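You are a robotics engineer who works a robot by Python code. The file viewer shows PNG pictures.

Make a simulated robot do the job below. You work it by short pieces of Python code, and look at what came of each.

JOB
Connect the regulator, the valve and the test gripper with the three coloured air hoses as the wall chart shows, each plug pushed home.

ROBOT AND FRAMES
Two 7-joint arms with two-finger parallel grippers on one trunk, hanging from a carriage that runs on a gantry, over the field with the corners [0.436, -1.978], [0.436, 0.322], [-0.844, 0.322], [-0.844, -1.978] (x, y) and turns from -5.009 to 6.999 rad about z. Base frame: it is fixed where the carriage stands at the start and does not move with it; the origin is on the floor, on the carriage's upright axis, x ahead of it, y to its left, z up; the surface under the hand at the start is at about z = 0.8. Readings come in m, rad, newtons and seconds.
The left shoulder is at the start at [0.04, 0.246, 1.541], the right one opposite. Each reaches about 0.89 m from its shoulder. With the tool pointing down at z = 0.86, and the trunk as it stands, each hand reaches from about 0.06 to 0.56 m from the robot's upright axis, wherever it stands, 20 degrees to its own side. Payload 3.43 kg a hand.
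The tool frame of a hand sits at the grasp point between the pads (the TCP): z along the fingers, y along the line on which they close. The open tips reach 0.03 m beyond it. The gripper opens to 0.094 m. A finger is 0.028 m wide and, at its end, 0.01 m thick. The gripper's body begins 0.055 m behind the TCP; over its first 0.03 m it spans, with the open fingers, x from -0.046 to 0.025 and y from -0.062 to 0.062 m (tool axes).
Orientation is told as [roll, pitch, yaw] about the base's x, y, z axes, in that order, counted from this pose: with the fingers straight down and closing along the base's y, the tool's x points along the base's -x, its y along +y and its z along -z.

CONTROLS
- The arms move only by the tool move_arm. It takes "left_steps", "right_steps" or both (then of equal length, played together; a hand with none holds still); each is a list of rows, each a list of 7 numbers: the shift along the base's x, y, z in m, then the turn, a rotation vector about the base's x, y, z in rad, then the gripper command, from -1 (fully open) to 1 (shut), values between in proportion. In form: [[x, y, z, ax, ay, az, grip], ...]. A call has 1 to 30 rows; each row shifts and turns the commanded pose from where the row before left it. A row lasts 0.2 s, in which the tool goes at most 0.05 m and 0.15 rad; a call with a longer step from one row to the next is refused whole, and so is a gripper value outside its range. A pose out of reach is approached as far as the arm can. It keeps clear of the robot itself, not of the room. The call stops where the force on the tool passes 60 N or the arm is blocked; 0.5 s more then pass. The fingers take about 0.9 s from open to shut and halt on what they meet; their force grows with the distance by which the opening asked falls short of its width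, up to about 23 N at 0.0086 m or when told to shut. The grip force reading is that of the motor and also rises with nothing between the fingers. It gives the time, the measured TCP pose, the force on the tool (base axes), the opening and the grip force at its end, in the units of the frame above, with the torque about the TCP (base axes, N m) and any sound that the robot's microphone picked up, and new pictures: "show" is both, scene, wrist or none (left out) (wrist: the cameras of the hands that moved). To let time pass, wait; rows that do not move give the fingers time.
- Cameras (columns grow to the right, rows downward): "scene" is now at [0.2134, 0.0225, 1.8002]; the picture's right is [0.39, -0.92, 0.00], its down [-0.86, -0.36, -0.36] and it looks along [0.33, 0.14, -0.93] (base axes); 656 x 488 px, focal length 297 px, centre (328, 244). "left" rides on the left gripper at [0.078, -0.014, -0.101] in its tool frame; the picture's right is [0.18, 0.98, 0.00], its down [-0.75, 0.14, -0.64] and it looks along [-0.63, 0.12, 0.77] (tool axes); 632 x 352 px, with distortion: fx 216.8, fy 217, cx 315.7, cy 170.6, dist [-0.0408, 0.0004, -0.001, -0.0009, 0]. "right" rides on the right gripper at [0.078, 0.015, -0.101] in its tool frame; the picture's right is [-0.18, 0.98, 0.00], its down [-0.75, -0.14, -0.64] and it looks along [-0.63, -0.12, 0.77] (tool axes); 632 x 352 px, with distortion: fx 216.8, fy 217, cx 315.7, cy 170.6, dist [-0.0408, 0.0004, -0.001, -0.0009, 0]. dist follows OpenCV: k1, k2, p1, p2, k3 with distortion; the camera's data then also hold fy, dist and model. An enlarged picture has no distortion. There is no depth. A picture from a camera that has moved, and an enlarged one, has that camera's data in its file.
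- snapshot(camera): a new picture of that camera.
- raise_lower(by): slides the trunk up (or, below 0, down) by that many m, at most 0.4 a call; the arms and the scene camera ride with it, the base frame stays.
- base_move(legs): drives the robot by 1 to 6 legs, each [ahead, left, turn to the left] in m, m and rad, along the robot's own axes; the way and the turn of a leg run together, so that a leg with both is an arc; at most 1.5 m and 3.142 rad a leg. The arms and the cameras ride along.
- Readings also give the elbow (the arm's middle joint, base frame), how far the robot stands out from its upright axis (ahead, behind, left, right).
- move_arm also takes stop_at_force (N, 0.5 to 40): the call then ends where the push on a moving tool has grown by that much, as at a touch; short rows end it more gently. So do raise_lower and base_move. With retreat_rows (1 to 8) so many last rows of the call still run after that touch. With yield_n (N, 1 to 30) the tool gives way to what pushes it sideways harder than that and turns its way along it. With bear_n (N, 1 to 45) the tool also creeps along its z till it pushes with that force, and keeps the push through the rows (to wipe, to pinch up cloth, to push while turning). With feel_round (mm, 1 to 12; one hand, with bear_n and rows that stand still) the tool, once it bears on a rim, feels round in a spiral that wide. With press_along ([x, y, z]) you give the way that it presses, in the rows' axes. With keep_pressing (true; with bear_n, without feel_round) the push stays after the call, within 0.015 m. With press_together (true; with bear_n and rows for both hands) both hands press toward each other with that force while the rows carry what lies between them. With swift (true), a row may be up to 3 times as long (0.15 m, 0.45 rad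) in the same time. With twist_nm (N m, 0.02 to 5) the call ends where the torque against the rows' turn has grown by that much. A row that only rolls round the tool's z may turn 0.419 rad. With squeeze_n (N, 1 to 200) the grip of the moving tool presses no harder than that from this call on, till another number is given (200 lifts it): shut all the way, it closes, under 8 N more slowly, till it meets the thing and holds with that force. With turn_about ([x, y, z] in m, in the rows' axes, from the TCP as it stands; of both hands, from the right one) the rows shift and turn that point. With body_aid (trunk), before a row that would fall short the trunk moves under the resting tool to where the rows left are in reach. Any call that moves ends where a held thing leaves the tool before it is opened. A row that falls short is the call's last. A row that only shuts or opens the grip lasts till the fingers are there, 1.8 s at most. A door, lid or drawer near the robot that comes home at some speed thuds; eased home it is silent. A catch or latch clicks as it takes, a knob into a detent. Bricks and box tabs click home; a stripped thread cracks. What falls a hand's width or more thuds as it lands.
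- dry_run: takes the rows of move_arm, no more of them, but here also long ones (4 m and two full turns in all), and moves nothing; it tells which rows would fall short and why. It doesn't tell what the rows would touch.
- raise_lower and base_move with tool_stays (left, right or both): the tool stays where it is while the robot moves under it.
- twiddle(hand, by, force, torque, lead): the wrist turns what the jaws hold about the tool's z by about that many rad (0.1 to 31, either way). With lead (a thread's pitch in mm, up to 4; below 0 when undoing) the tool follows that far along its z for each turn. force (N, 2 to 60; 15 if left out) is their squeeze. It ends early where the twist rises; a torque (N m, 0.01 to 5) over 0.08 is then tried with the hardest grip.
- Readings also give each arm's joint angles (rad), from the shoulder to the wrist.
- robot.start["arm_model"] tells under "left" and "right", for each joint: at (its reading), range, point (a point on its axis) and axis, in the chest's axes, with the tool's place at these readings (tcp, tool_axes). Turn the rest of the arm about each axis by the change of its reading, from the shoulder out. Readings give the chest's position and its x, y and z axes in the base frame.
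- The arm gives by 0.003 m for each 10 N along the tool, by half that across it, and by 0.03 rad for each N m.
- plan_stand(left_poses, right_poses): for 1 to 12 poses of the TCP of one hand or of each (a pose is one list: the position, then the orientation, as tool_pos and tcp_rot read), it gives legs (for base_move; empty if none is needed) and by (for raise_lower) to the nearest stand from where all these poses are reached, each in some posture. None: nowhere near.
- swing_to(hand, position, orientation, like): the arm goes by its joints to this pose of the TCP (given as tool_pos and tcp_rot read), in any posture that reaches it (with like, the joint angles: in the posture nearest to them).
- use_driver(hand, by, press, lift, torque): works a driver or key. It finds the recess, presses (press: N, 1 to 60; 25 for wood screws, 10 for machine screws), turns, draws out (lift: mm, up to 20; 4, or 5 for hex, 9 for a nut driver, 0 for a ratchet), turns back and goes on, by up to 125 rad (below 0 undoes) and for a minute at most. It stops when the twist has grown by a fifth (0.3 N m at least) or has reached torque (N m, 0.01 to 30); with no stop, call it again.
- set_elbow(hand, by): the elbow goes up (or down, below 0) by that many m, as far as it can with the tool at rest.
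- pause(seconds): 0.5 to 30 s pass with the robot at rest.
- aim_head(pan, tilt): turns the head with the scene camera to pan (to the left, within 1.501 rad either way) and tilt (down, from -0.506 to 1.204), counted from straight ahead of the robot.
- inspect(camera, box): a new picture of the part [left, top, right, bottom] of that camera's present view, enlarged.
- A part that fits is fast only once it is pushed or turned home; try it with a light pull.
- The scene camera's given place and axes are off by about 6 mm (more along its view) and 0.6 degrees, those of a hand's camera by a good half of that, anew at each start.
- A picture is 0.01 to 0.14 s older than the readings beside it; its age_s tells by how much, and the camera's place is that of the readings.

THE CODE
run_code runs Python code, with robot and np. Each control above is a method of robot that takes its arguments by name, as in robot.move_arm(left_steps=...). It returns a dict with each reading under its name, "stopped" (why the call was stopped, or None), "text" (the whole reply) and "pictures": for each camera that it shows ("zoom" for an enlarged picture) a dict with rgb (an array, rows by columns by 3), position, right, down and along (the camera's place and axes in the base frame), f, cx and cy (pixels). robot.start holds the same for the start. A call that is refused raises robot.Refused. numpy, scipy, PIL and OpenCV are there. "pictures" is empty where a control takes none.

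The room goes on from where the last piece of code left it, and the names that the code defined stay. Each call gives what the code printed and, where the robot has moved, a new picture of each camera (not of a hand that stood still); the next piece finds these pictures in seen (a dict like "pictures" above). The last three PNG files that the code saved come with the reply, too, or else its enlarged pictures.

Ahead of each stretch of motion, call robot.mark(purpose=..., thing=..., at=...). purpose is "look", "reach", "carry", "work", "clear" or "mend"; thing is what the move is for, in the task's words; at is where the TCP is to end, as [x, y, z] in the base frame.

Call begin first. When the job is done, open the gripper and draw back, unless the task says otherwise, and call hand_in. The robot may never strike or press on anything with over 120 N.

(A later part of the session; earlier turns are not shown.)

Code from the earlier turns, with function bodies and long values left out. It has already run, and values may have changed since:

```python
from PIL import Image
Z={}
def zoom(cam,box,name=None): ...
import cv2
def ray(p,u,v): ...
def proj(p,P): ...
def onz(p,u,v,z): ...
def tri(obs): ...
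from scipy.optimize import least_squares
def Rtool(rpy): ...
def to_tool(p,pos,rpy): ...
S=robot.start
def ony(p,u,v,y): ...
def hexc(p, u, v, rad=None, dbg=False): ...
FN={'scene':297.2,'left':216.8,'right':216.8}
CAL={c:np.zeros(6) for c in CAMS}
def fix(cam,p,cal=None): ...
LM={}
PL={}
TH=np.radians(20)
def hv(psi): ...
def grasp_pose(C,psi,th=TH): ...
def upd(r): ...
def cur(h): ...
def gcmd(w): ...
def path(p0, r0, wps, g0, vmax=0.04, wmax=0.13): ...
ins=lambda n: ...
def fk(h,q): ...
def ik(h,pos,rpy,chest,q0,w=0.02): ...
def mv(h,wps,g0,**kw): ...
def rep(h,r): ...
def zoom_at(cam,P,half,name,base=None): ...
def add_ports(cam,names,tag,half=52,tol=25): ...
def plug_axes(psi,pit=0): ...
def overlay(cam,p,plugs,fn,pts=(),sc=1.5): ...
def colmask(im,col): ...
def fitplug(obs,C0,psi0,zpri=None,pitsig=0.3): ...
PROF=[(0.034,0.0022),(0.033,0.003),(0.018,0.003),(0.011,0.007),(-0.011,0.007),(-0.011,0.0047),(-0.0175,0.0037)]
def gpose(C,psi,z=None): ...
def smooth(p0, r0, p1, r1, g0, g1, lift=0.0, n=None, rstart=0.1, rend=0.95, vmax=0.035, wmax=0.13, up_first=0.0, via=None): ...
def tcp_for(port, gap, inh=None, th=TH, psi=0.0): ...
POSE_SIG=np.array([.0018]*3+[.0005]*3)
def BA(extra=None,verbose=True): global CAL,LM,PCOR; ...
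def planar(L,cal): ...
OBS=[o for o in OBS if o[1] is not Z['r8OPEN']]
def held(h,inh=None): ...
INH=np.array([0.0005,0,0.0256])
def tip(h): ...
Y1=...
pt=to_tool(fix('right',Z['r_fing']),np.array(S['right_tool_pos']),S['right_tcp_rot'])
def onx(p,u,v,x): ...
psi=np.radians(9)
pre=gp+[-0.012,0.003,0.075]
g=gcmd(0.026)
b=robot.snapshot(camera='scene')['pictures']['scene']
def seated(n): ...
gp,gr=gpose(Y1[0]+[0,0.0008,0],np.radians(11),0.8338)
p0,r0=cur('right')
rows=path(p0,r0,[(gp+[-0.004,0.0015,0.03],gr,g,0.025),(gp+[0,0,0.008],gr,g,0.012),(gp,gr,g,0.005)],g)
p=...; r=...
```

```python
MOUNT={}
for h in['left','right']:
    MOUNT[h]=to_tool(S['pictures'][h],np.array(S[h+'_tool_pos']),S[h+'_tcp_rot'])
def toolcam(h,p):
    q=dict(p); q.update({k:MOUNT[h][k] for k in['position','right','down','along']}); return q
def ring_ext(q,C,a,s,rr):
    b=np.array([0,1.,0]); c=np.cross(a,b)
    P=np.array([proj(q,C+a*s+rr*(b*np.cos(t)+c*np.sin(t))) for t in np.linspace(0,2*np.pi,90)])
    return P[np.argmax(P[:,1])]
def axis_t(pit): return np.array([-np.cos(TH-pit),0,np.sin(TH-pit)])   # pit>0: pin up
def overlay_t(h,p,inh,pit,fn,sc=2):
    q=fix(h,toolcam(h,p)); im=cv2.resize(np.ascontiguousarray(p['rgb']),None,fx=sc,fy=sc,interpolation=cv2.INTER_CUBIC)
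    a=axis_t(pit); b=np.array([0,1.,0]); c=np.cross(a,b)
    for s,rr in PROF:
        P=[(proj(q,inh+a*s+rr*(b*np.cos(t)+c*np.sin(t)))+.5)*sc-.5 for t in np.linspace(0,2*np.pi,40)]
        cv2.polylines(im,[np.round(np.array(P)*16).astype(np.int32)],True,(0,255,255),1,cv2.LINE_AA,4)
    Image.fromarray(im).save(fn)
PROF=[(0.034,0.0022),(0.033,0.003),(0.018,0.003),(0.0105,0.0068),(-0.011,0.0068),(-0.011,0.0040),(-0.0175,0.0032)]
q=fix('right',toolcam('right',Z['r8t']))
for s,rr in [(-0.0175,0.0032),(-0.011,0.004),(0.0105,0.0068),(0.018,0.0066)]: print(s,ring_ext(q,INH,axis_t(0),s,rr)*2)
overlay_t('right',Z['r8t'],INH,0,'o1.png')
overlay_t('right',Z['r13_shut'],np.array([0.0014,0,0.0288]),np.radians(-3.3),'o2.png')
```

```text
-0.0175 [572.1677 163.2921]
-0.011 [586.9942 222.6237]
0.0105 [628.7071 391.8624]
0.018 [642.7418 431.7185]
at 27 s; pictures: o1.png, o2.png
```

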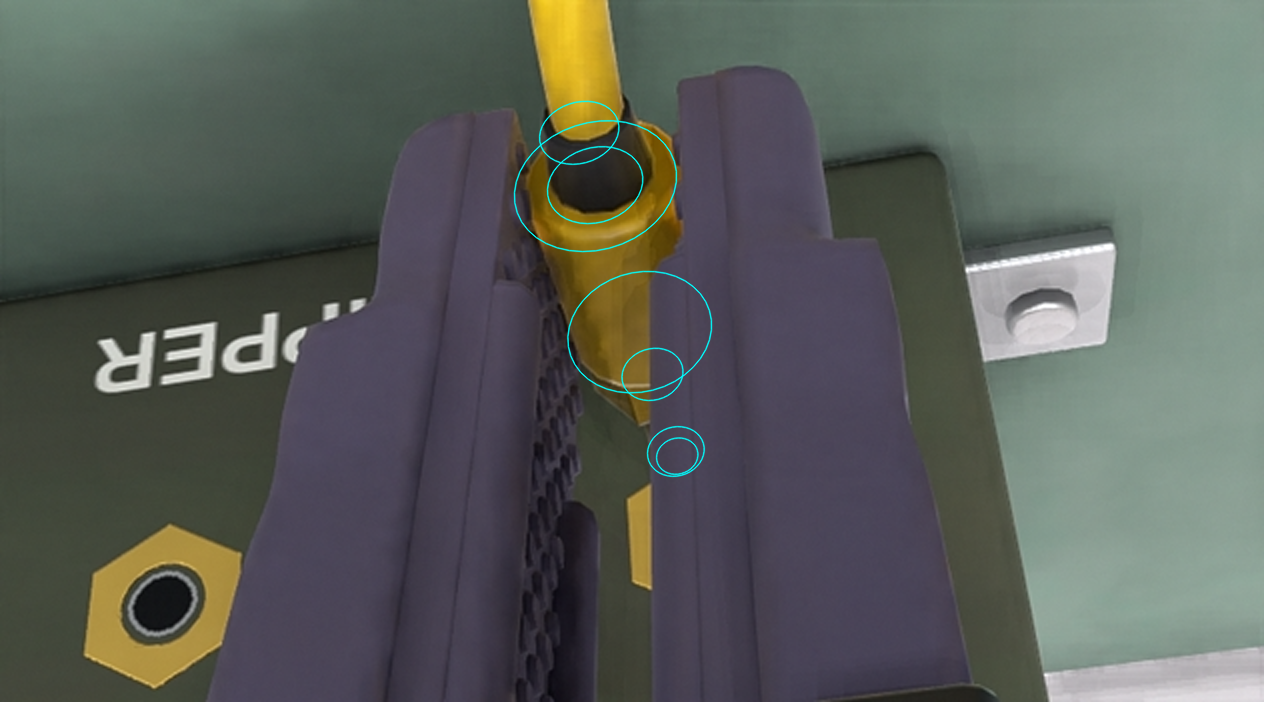

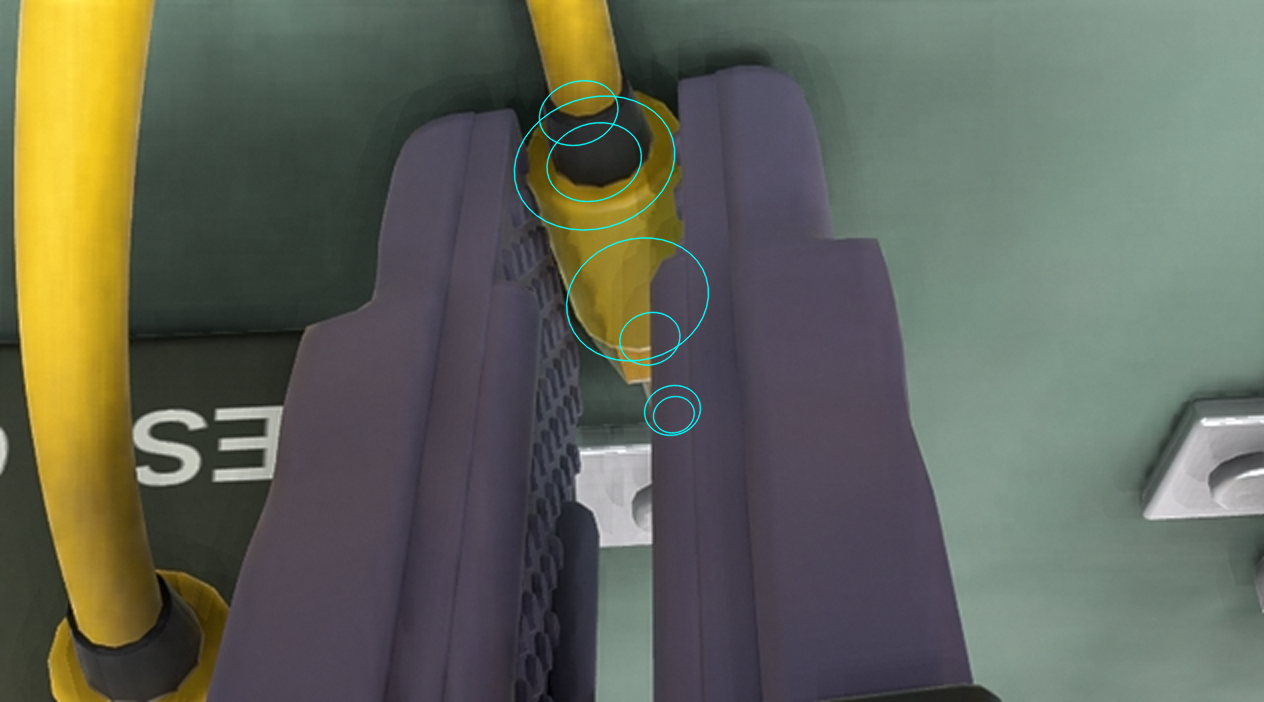

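```python
def camB(p): 
    B=np.c_[p['right'],p['down'],p['along']]; U,_,Vt=np.linalg.svd(B); return U@Vt
def tool_from_pic(h,p,cor):
    q=fix(h,p,CAL[h]+cor); m=fix(h,MOUNT[h])
    R=camB(q)@camB(m).T; return q['position']-R@m['position'],R
def locate(h,names,tag):
    n0=len(OBS); add_ports(h,names,tag,tol=60); obs=OBS[n0:]
    def f(x):
        r=[]
        for c,p,n,u,v,sg in obs: r+=list((proj(fix(c,p,CAL[c]+x),LM[n])-[u,v])*FN[c]/p['f']/sg)
        return np.r_[r,x/POSE_SIG/1.3]
    s=least_squares(f,np.zeros(6),x_scale=1e-3); print('cor',(s.x*1e3).round(1),'res',s.fun[:-6].round(1))
    return tool_from_pic(h,obs[0][1],s.x)
def plan_ins(port,gap,inh,pit):
    rp=np.array([0,-(TH-pit),0]); R=Rtool(rp)
    return LM[port]-[gap,0,0]-R@(inh+0.034*axis_t(pit)),rp
def offs(port,pR,inh,pit):
    p,R=pR; t=p+R@(inh+0.034*axis_t(pit)); a=R@axis_t(pit)
    print('tool',p,'tip-port',((t-LM[port])*1e3).round(1),'axis',a); return t-LM[port],a
inh=np.array([0.0017,0.0006,0.0292]); pit=np.radians(-3.5)
p0,r0=cur('right'); p1,r1=plan_ins('B',0.012,inh,pit); print(p1,r1)
rows=smooth(p0,r0,p1,r1,1,1,via=[p0+[-0.025,0.015,0.04],p1+[-0.025,-0.02,0.003]],vmax=0.028,rstart=0.1,rend=0.9)
robot.mark(purpose='carry',thing='second yellow plug to valve port B',at=[float(x) for x in p1])
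r=upd(robot.move_arm(right_steps=rows)); rep('right',r)
pR=locate('right',['A','P','OPEN'],'r14'); offs('B',pR,inh,pit)
p=zoom('right',[270,110,360,200],'r14t'); overlay_t('right',p,inh,pit,'o1.png')
b=robot.snapshot(camera='scene')['pictures']['scene']; p=zoom_at('scene',LM['B'],25,'s14',b)
a=pR[1]@axis_t(pit); overlay('scene',p,[(pR[0]+pR[1]@inh,np.arctan2(a[1],a[0]),np.arcsin(a[2]))],'o2.png',[LM['B'],LM['A']])
```

```text
[ 0.495  -0.0206  0.8758] [ 0.     -0.4102  0.    ]
t 29.0 stop None pos [0.4948, -0.0214, 0.8738] rot [-0.002, -0.407, 0.003] F [0.1, -0.7, 0.3] T [0.02, -0.03, 0.05] w 0.0128 gf 23.0 q [0.948, 0.246, -1.599, 1.333, -0.892, -0.859, 2.351]
  | right joints allow a turn about the tool's z of: [2.967, -6.109]
A pred 315.7 177.5 found 317.0 170.1 13038.5
P pred 304.1 180.1 found 305.1 172.8 13187.5
OPEN pred 327.1 169.0 found 326.9 167.7 6666.5
cor [-1.   0.5  2.5 -0.2  0.6  0.1] res [-0.3  0.8  0.2 -0.4  0.  -0.3]
tool [ 0.494  -0.0224  0.8744] tip-port [-13.   -1.8  -1.4] axis [ 1.      0.     -0.0008]
at 29 s; pictures: scene, right, o1.png, o2.png
```

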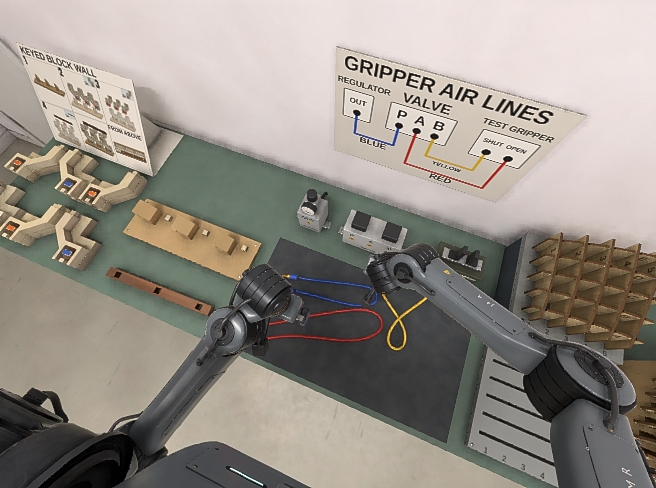

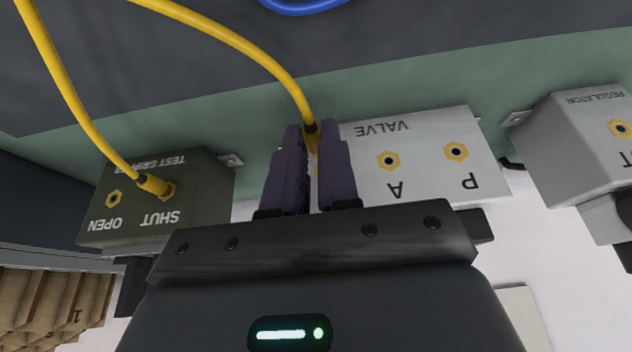

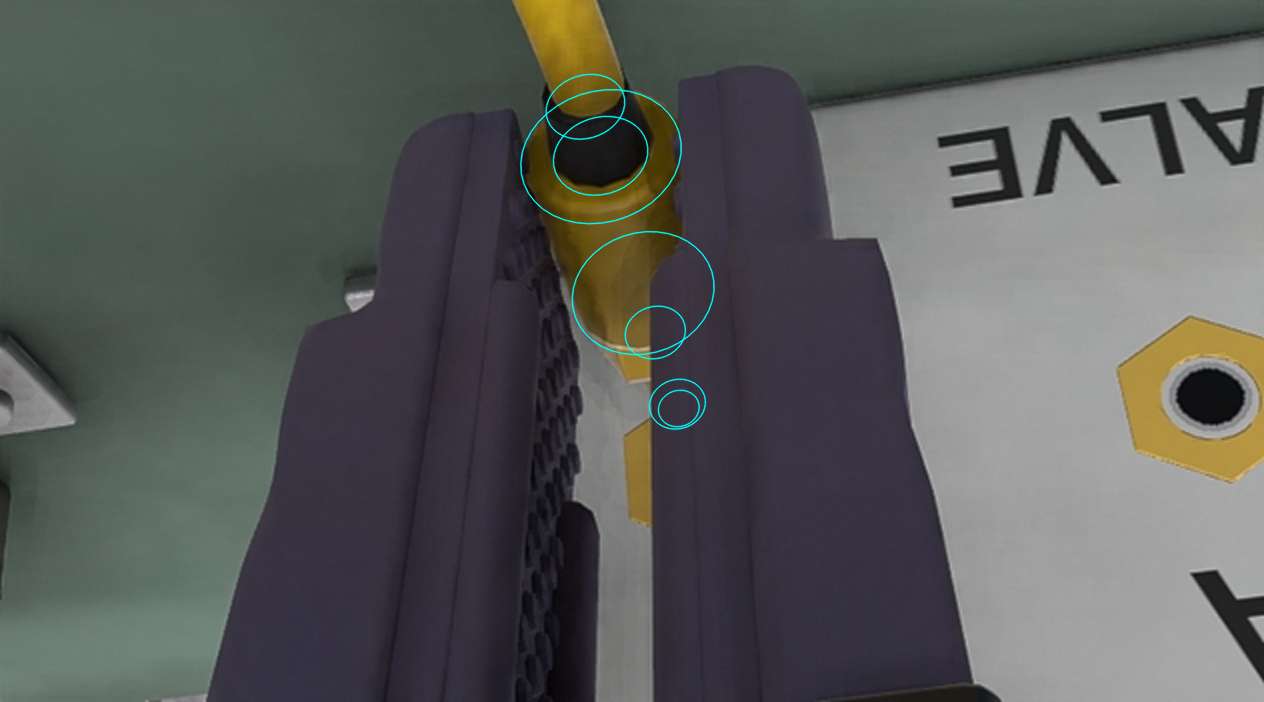

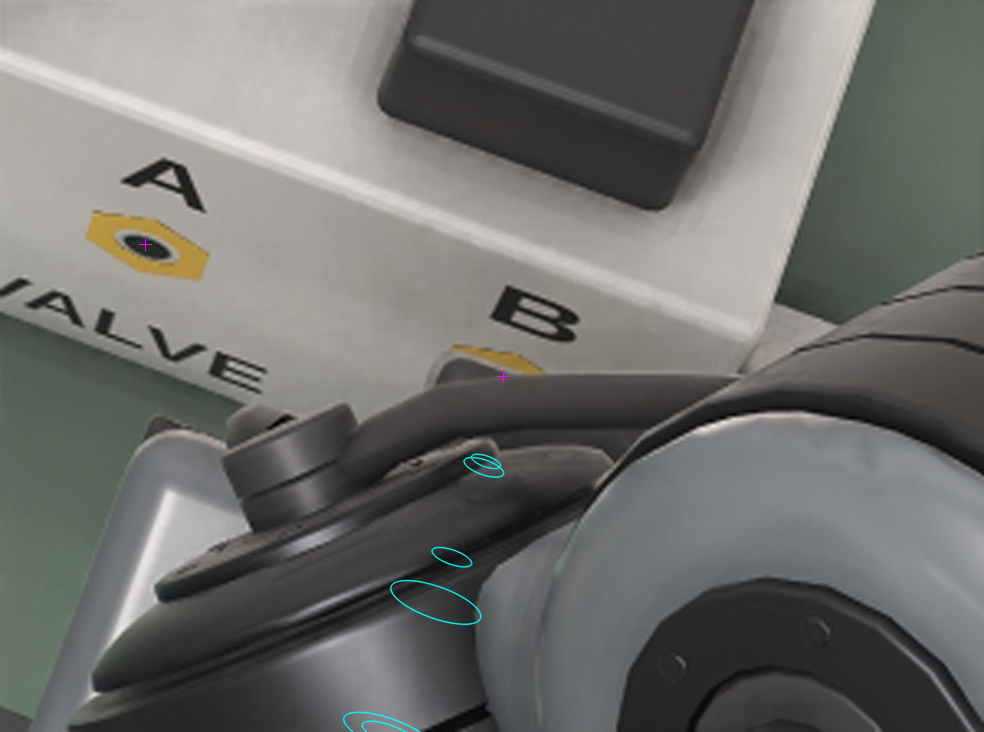

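```python
def approach(h,port,off,gap=0.001):
    d=-off-[gap,0,0]
    robot.mark(purpose='work',thing='push plug home in '+port,at=[float(x) for x in cur(h)[0]-off+[0.016,0,0]])
    r=upd(robot.move_arm(**{h+'_steps':[[d[0]*.55,d[1]*.8,d[2]*.8,0,0,0,1],[d[0]*.45,d[1]*.2,d[2]*.2,0,0,0,1]]})); rep(h,r); return r
def press(h,inh,pit,force=20,**kw):
    p,rp=cur(h); ta=[float(x) for x in Rtool(rp)@(inh+0.018*axis_t(pit))]
    try: r=robot.move_arm(**{h+'_steps':[[0,0,0,0,0,0,1]]*3},bear_n=force,feel_round=3,press_along=[1,0,0],turn_about=ta,**kw)
    except robot.Refused as e:
        print('refused',e); r=robot.move_arm(**{h+'_steps':[[0,0,0,0,0,0,1]]*3},bear_n=force,feel_round=3,press_along=[1,0,0],**kw)
    upd(r); rep(h,r); return r
off,a=offs('B',pR,inh,pit)
approach('right','B',off)
pR=locate('right',['A','P','OPEN'],'r15'); off,a=offs('B',pR,inh,pit)
r=press('right',inh,pit)
pR=locate('right',['A','P'],'r16'); off,a=offs('B',pR,inh,pit)
p=zoom('right',[270,110,360,200],'r16t'); overlay_t('right',p,inh,pit,'o1.png')
```

```text
tool [ 0.494  -0.0224  0.8744] tip-port [-13.   -1.8  -1.4] axis [ 1.      0.     -0.0008]
t 30.2 stop None pos [0.5065, -0.0197, 0.8752] rot [-0.002, -0.407, 0.003] F [0.3, -1.0, 0.2] T [-0.03, 0.02, 0.05] w 0.0128 gf 23.2 q [0.956, 0.229, -1.59, 1.288, -0.885, -0.836, 2.323]
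  | right joints allow a turn about the tool's z of: [2.967, -6.109]
A pred 311.9 179.7 found 312.8 172.8 14310.0
P pred 309.5 181.2 found 309.4 173.9 14488.5
OPEN pred 332.3 172.5 found 336.3 166.5 6931.5
cor [-1.6 -0.4  0.1 -0.1  0.7 -0.4] res [-0.2 -0.3  0.2  0.4 -0.   0.1]
tool [ 0.5064 -0.0205  0.8755] tip-port [-0.7  0.1 -0.4] axis [ 1.      0.002  -0.0023]
t 37.1 stop stopped in row 3 (right hand): it sank and bears again, or is held from two sides; the commanded pose is now the measured one pos [0.5173, -0.0202, 0.8769] rot [0.015, -0.381, 0.001] F [-3.4, -0.6, 0.4] T [-0.01, 0.11, 0.02] w 0.0128 gf 22.9 q [0.956, 0.223, -1.559, 1.244, -0.887, -0.791, 2.283]
  | right joints allow a turn about the tool's z of: [2.967, -6.109]
  | the right tool went since the first touch: [0.0063, -0.0006, 0.0016]
  | stopped in row 3 (right hand): it sank and bears again, or is held from two sides; the commanded pose is now the measured one
A pred 315.5 182.2 found 312.6 190.7 15278.0
P pred 307.1 180.1 found 304.4 189.1 15250.0
cor [ 1.5  0.4 -1.2  0.3 -0.8  0. ] res [ 0.3  0.  -0.2 -0.2]
tool [ 0.5175 -0.0215  0.8765] tip-port [ 9.7 -0.3 -0.5] axis [ 0.9996  0.0046 -0.0284]
at 37 s; pictures: scene, right, o1.png
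```

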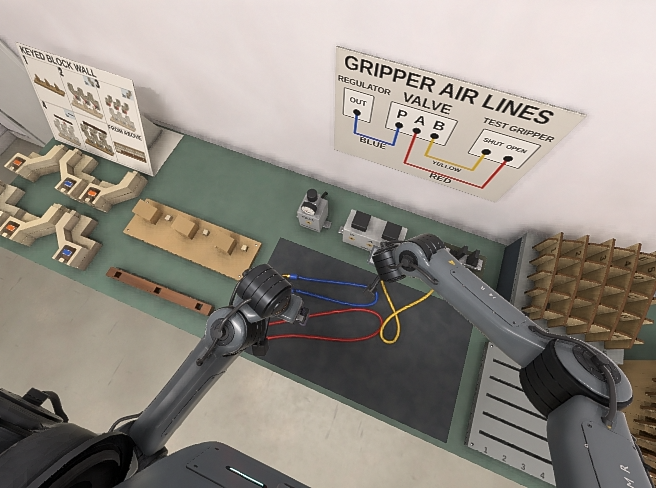

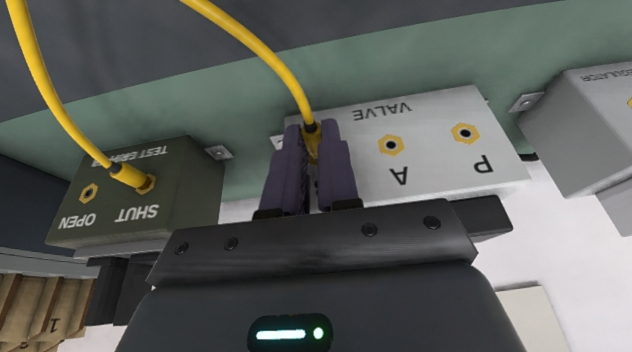

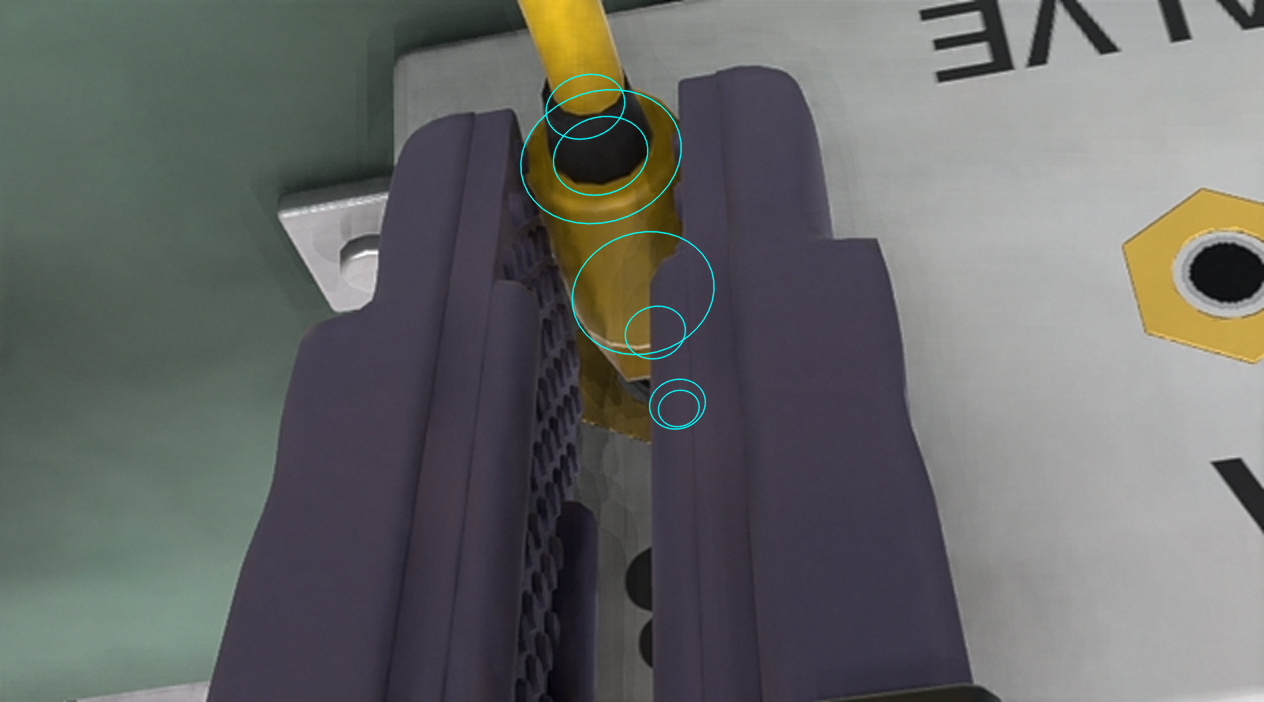

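```python
robot.mark(purpose='work',thing='push yellow plug home in B',at=[float(x) for x in cur('right')[0]+[0.0063,0,0]])
r=press('right',inh,pit,force=30)
pR=locate('right',['A','P'],'r17'); off,a=offs('B',pR,inh,pit)
p=zoom('right',[270,110,360,200],'r17t'); overlay_t('right',p,inh,pit,'o1.png')
```

```text
t 53.9 stop None pos [0.522, -0.0205, 0.8777] rot [0.019, -0.373, 0.004] F [-9.3, 1.2, -0.7] T [0.05, 0.26, 0.07] w 0.0129 gf 23.1 q [0.93, 0.225, -1.497, 1.229, -0.892, -0.801, 2.224]
  | right joints allow a turn about the tool's z of: [2.967, -6.109]
  | the right tool went since the first touch: [0.0033, -0.0005, 0.0013]
A pred 314.0 177.8 found 315.0 182.6 15385.0
P pred 308.9 180.0 found 309.7 185.2 15266.5
cor [ 0.9 -0.1 -0.8 -0.1 -0.4 -0. ] res [-0.   0.  -0.  -0.2]
tool [ 0.5208 -0.022   0.8778] tip-port [12.7 -0.4  0.4] axis [ 0.9993  0.0089 -0.0375]
at 54 s; pictures: scene, right, o1.png
```

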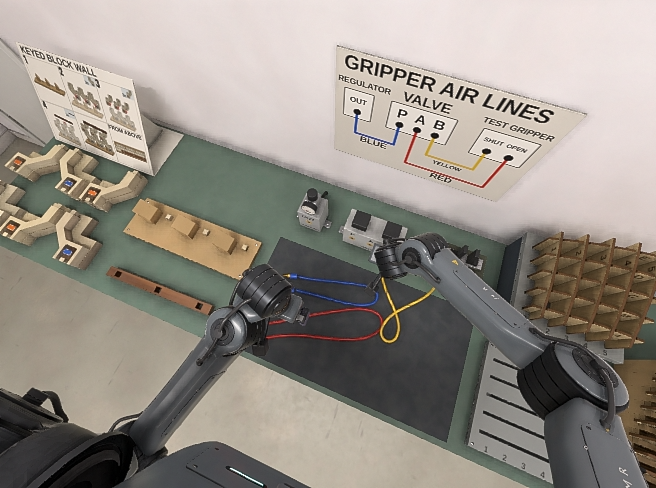

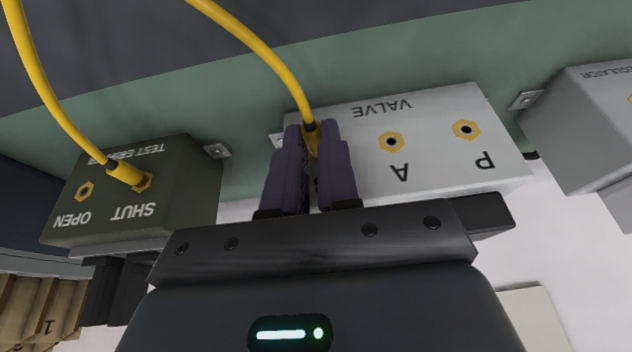

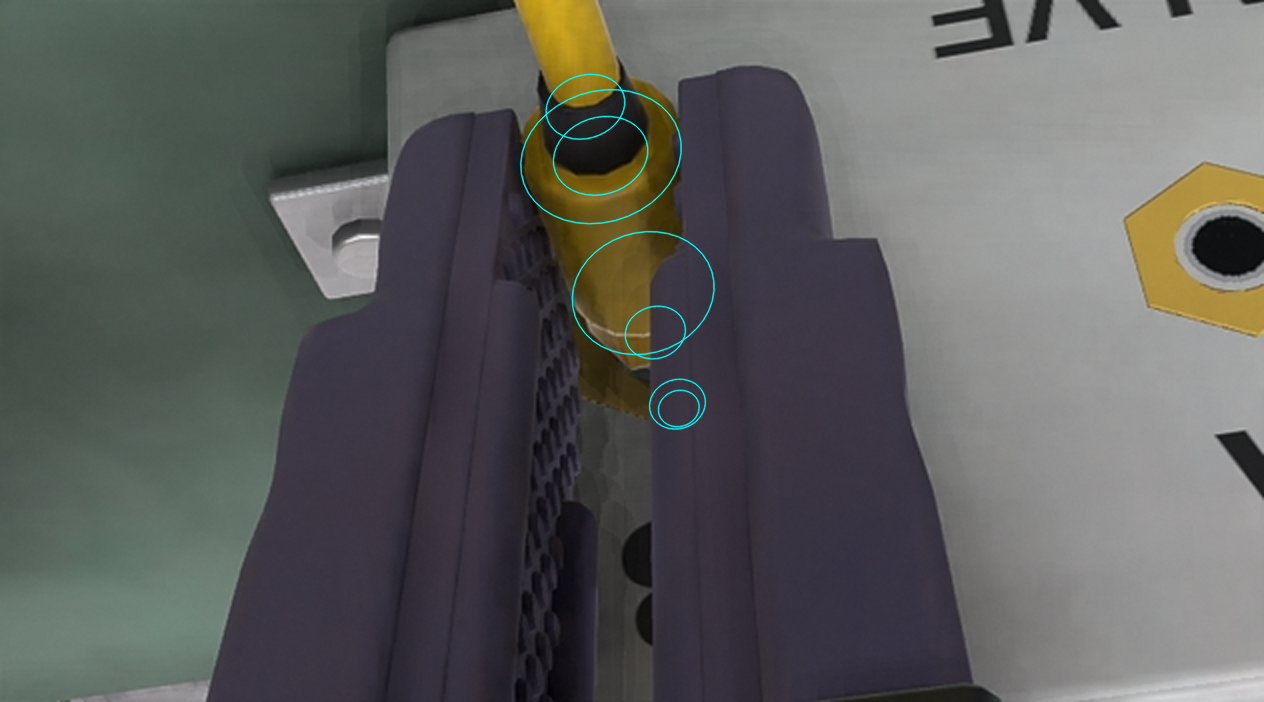

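```python
r=upd(robot.move_arm(right_steps=[[0.002,0,0.0004,0,0,0,1]]*5+[[0,0,0,0,0,0,1]]*2,stop_at_force=20)); rep('right',r)
pR=locate('right',['A','P'],'r18'); off,a=offs('B',pR,inh,pit)
p=zoom('right',[270,110,360,200],'r18t'); overlay_t('right',p,inh,pit,'o1.png')
```

```text
t 55.4 stop None pos [0.5266, -0.02, 0.8784] rot [0.018, -0.367, 0.0] F [-16.9, 1.4, -0.3] T [-0.03, 0.46, 0.04] w 0.0129 gf 22.7 q [0.935, 0.215, -1.489, 1.203, -0.895, -0.789, 2.211]
  | right joints allow a turn about the tool's z of: [2.967, -6.109]
  | heard: snap
A pred 311.8 181.7 found 300.4 181.7 15861.5
P pred 307.2 182.0 found 294.0 182.5 15704.5
cor [ 0.   2.2  0.2  0.9  0.1 -0.4] res [ 0.2  0.1  0.1 -0. ]
tool [ 0.5253 -0.0218  0.8778] tip-port [17.1 -0.3  0.2] axis [ 0.999   0.0096 -0.0426]
at 55 s; pictures: scene, right, o1.png
```

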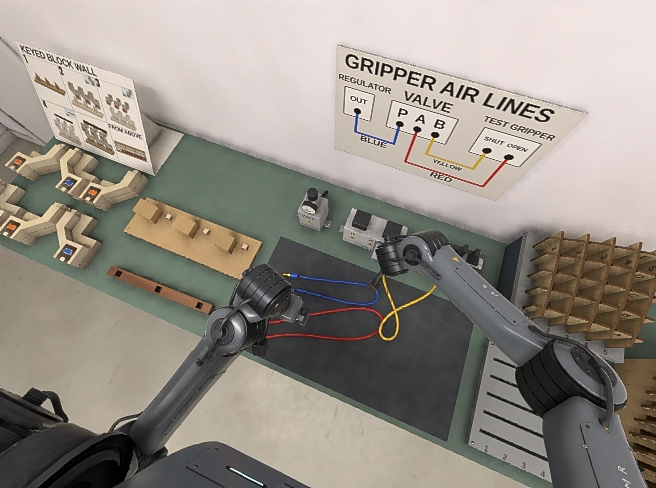

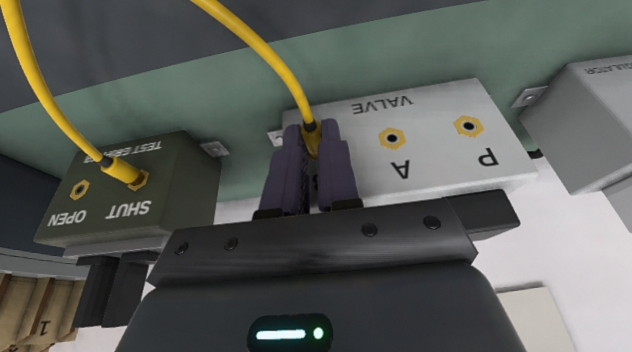

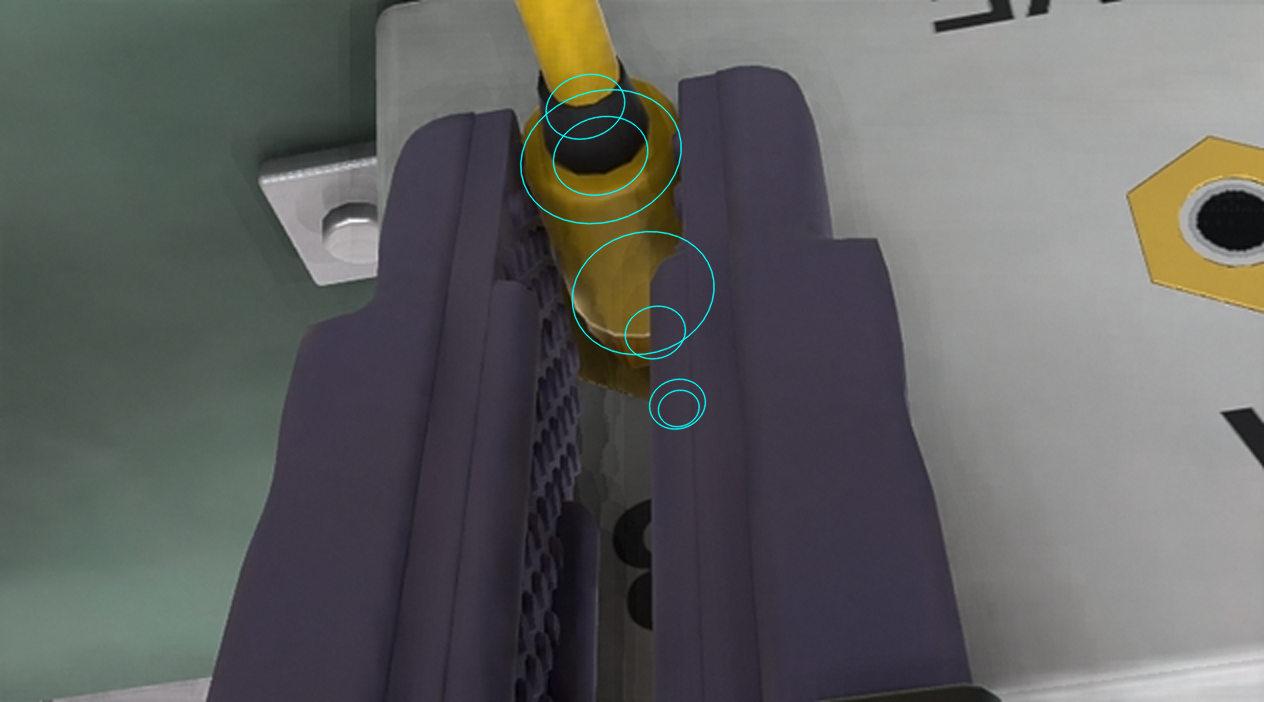

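```python
robot.mark(purpose='work',thing='light pull on yellow plug in B',at=[float(x) for x in cur('right')[0]-[0.001,0,0]])
r=upd(robot.move_arm(right_steps=[[-0.0032,0,-0.0008,0,0,0,1]]*4+[[0,0,0,0,0,0,1]]*2)); rep('right',r)
pR=locate('right',['A','P'],'r19'); off,a=offs('B',pR,inh,pit)
p=zoom('right',[270,110,360,200],'r19t'); overlay_t('right',p,inh,pit,'o1.png')
zoom('scene',[255,245,435,375],'s19'); Image.fromarray(Z['s19']['rgb']).save('o2.png')
zoom('left',[295,105,375,170],'l19'); Image.fromarray(Z['l19']['rgb']).save('o3.png')
```

```text
t 56.7 stop None pos [0.5254, -0.021, 0.8787] rot [0.021, -0.389, -0.004] F [0.6, 2.7, -3.4] T [0.05, 0.09, 0.09] w 0.0129 gf 22.9 q [0.925, 0.23, -1.499, 1.236, -0.867, -0.813, 2.213]
  | right joints allow a turn about the tool's z of: [2.967, -6.109]
A pred 314.0 178.7 found 318.2 176.7 16161.0
P pred 309.1 182.9 found 317.9 180.7 16055.0
cor [-0.6 -1.7 -0.6  0.1  0.   0.9] res [ 0.7  0.1 -0.7 -0.1]
tool [ 0.5238 -0.022   0.878 ] tip-port [16.2 -0.7  1.4] axis [ 0.9998  0.0008 -0.0206]
at 57 s; pictures: scene, left, o1.png, o2.png, o3.png
```

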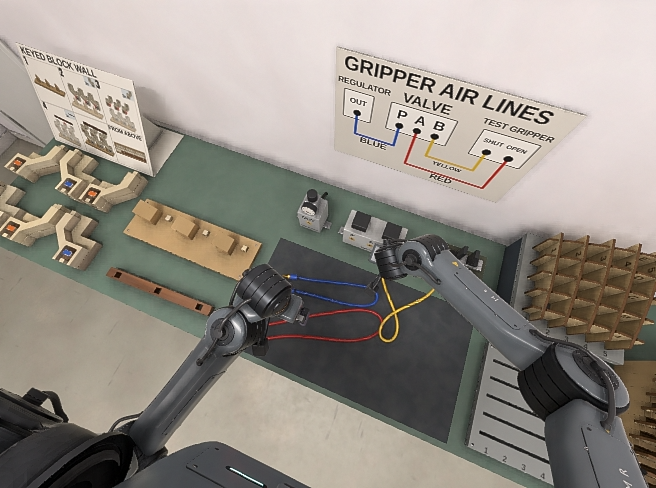

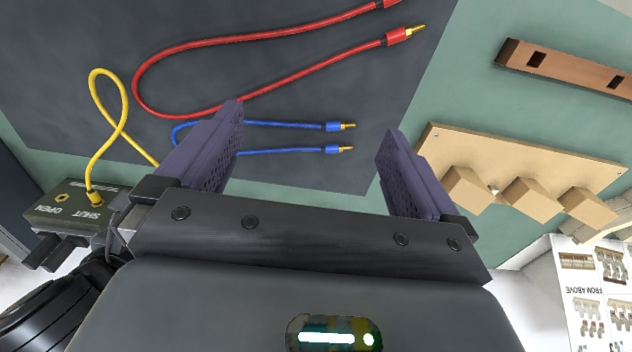

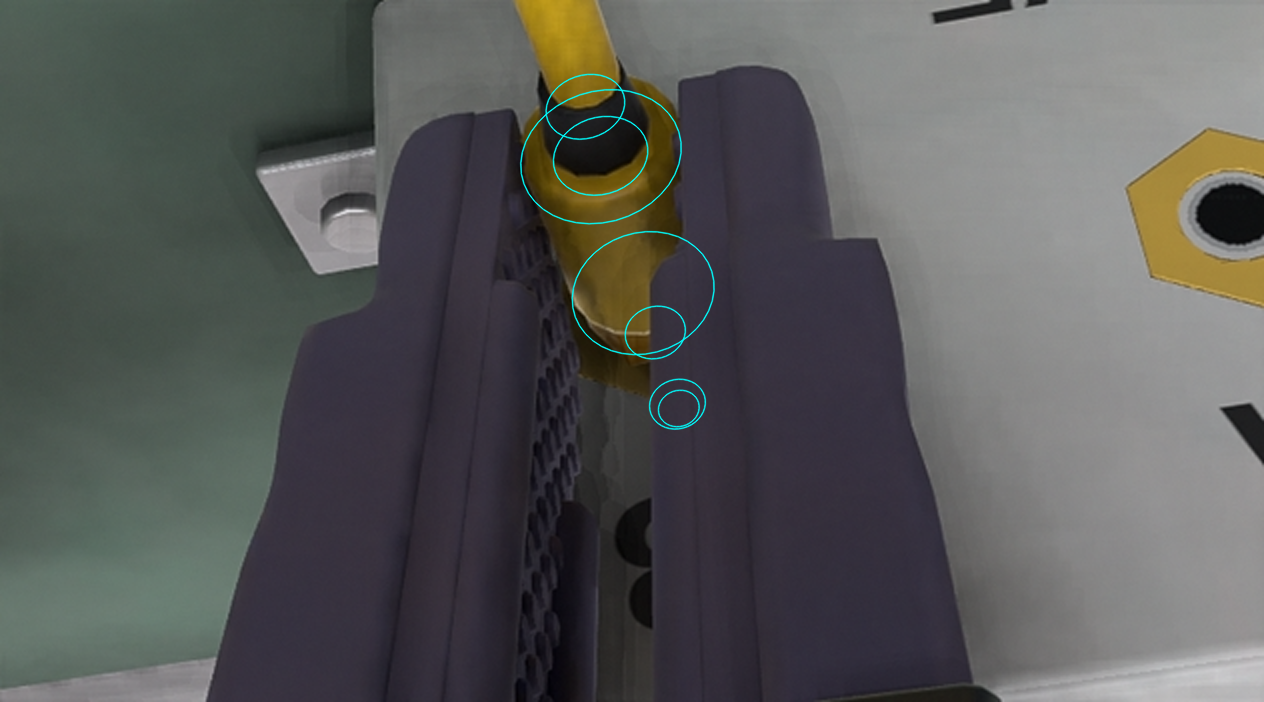

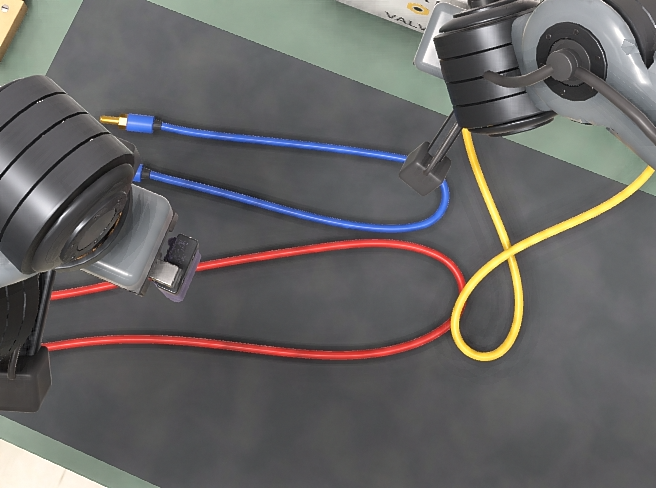

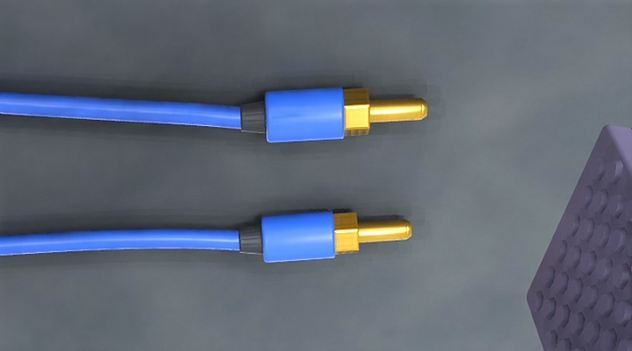

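```python
r=upd(robot.move_arm(right_steps=[[-0.0018,0,-0.0007,0,0,0,1]]*2+[[0,0,0,0,0,0,1]]*2)); rep('right',r)
pR=locate('right',['A','P'],'r20'); off,a=offs('B',pR,inh,pit)
p=zoom('right',[270,110,360,200],'r20t'); overlay_t('right',p,inh,pit,'o1.png')
b=robot.snapshot(camera='scene')['pictures']['scene']; zoom_at('scene',PL['B2'][0],25,'s20',b); Image.fromarray(Z['s20']['rgb']).save('o2.png')
B2=fitplug([('left','l19',0.034,412,229),('left','l19',0.018,358,232),('left','l19',0.011,333,234),('left','l19',-0.011,263,240)],*PL['B2'],zpri=(0.808,0.001),pitsig=0.03)
B1=fitplug([('left','l19',0.034,428,109),('left','l19',0.018,369,111),('left','l19',0.011,343,112),('left','l19',-0.011,265,117)],*PL['B1'],zpri=(0.808,0.001),pitsig=0.03)
gp,gr=gpose(B2[0],B2[1],0.8338); pre=gp+[0,0,0.055]
p0,r0=cur('left'); rowsL=smooth(p0,r0,pre,gr,-1,gcmd(0.026),via=[p0+[0.07,0.03,0]],wmax=0.14,rstart=0,rend=0.95)
print(len(rowsL),robot.dry_run(left_steps=rowsL+path(pre,gr,[(gp,gr,0.4)],0.4))['text'])
```

```text
t 57.6 stop None pos [0.5251, -0.0209, 0.8786] rot [0.023, -0.399, -0.005] F [6.9, 2.8, -2.9] T [0.06, -0.09, 0.14] w 0.0129 gf 23.0 q [0.92, 0.236, -1.504, 1.246, -0.855, -0.826, 2.213]
  | right joints allow a turn about the tool's z of: [2.967, -6.109]
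A pred 316.0 179.9 found 311.7 187.0 16118.5
P pred 309.6 184.0 found 305.5 190.3 16075.0
cor [ 1.3  0.5  0.3  0.4 -0.6  0. ] res [ 0.2 -0.4 -0.1  0.2]
tool [ 0.5244 -0.0218  0.8777] tip-port [17.1 -0.5  1.5] axis [ 0.9999  0.0042 -0.0109]
C [0.3874 0.2109 0.8076] psi 105.7 pit -0.5 res [ 0.6 -0.3  0.2  0.3  1.   0.2 -1.9 -0.1 -0.4 -0.3]
C [0.3479 0.2031 0.8077] psi 103.8 pit -0.5 res [ 0.3 -0.3  0.3  0.2  0.5  0.4 -1.2 -0.2 -0.3 -0.3]
15 every row is in reach
at 58 s; pictures: scene, o1.png, o2.png
```

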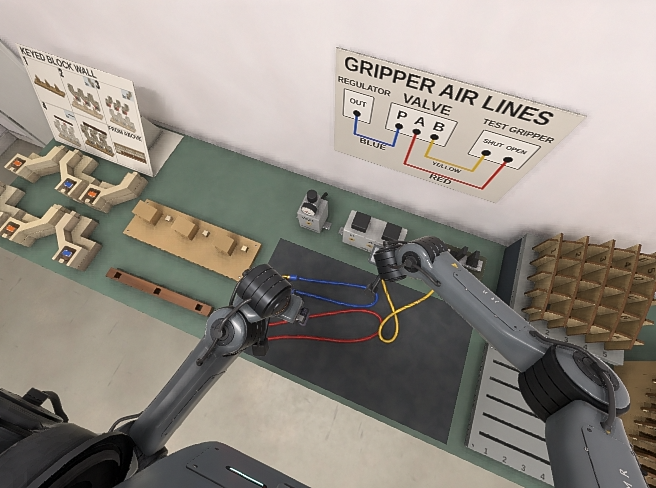

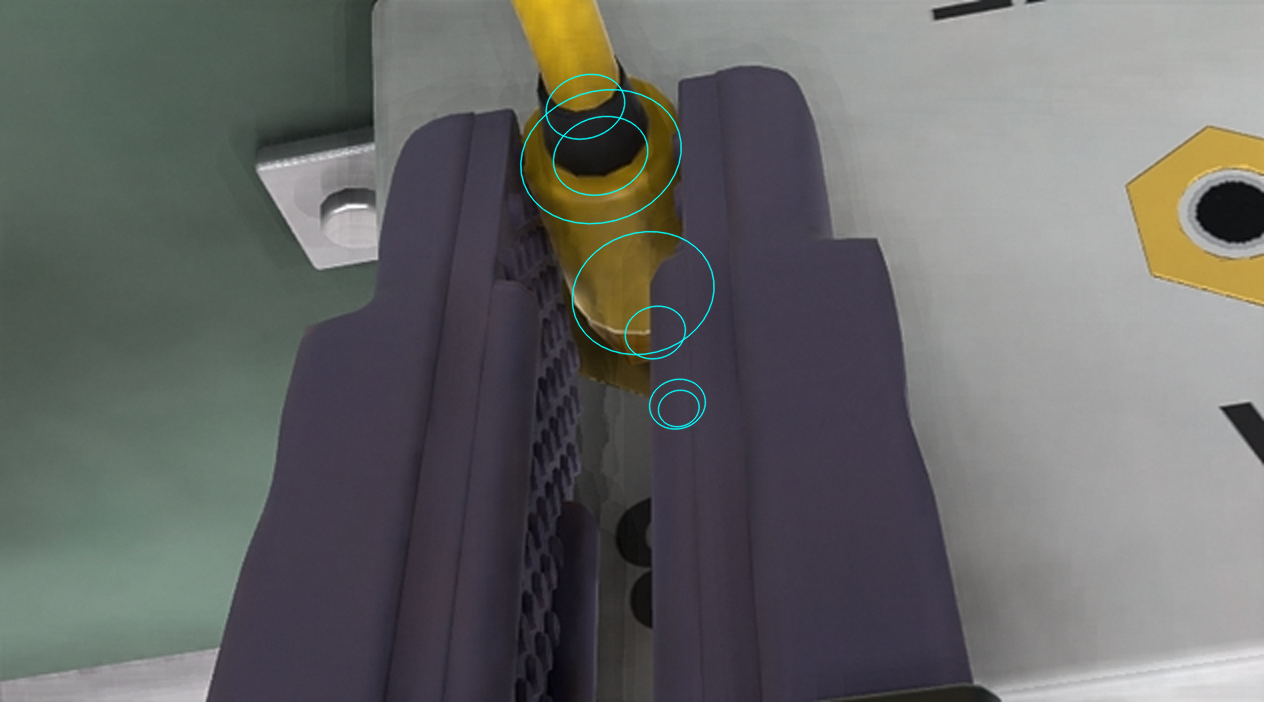

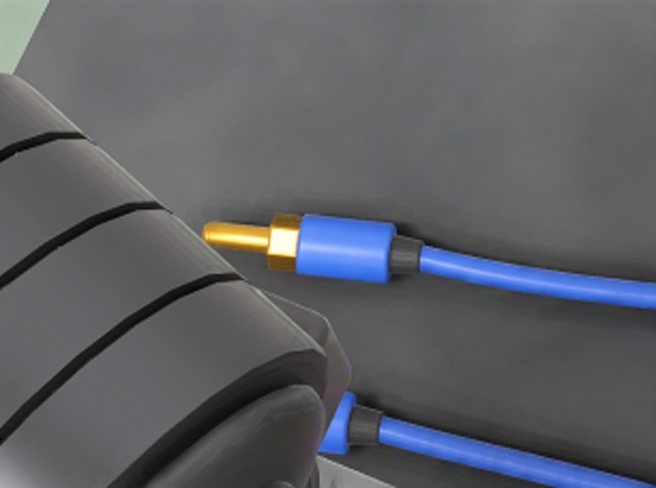

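```python
B2=fitplug([('left','l19',0.034,412,229),('left','l19',0.018,358,232),('left','l19',0.011,333,234),('left','l19',-0.011,263,240),
 ('scene','s20',0.034,202,234),('scene','s20',0.018,269,241),('scene','s20',0.011,298,244),('scene','s20',-0.011,393,253)],*PL['B2'],zpri=(0.808,0.001),pitsig=0.03)
g=gcmd(0.026)
parkR=np.array([0.40,-0.15,1.0]); parkRr=[0,-TH,np.radians(35)]
robot.mark(purpose='clear',thing='yellow plug in B',at=[float(x) for x in parkR])
r=upd(robot.move_arm(right_steps=[[0.0035,0,0,0,0,0,g],[0,0,0,0,0,0,g]])); rep('right',r)
gp,gr=gpose(B2[0],B2[1],0.8338); pre=gp+[0,0,0.055]
p0,r0=cur('left'); rowsL=smooth(p0,r0,pre,gr,-1,g,via=[p0+[0.07,0.03,0]],wmax=0.14,rstart=0,rend=0.95)
p0,r0=cur('right'); rowsR=smooth(p0,r0,parkR,parkRr,g,g,via=[p0+[-0.025,0,0.09],p0+[-0.06,-0.02,0.12]],vmax=0.03,rstart=0.3,rend=1)
n=max(len(rowsL),len(rowsR))+1
rowsL=[[0,0,0,0,0,0,-1]]*(n-len(rowsL))+rowsL; rowsR=rowsR+[[0,0,0,0,0,0,g]]*(n-len(rowsR))
print(n,robot.dry_run(left_steps=rowsL,right_steps=rowsR)['text'])
robot.mark(purpose='reach',thing='blue hose plug',at=[float(x) for x in pre])
r=upd(robot.move_arm(left_steps=rowsL,right_steps=rowsR)); rep('right',r); rep('left',r)
p=zoom('left',[275,55,385,140],'l21'); overlay('left',p,[B2,B1],'o1.png')
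b=robot.snapshot(camera='scene')['pictures']['scene']; p=zoom_at('scene',LM['B'],30,'s21',b); overlay('scene',p,[seated('B')],'o2.png')
```

```text
C [0.3882 0.2115 0.8067] psi 105.6 pit -1.0 res [ 0.9  0.   0.7  0.7  1.5  0.6 -1.2  0.4  0.6  0.6  0.8  0.7  1.   0.8  0.7  1.1 -1.3 -0.6]
t 58.5 stop None pos [0.5243, -0.0223, 0.8763] rot [0.018, -0.393, -0.006] F [-0.5, 0.2, 0.2] T [0.02, 0.04, -0.02] w 0.0258 gf 0.1 q [0.922, 0.234, -1.499, 1.236, -0.862, -0.819, 2.21]
  | right joints allow a turn about the tool's z of: [2.967, -6.109]
16 every row is in reach
t 62.2 stop None pos [0.3967, -0.1493, 1.0011] rot [0.002, -0.346, 0.614] F [0.1, 0.1, -0.1] T [-0.01, 0.03, 0.03] w 0.0258 gf 0.0 q [0.922, 0.848, -1.344, 2.1, -1.176, -0.658, 1.951]
  | left joints allow a turn about the tool's z of: [2.094, -1.396]
  | right joints allow a turn about the tool's z of: [1.047, -5.061]
t 62.2 stop None pos [0.3917, 0.2027, 0.8885] rot [0.006, -0.351, 1.84] F [-0.1, 0.7, -0.7] T [0.0, 0.0, 0.02] w 0.0257 gf 0.0 q [0.126, 0.307, -0.66, 1.667, 0.346, -1.878, 2.107]
  | left joints allow a turn about the tool's z of: [2.094, -1.396]
  | right joints allow a turn about the tool's z of: [1.047, -5.061]
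at 62 s; pictures: scene, right, left, o1.png, o2.png
```

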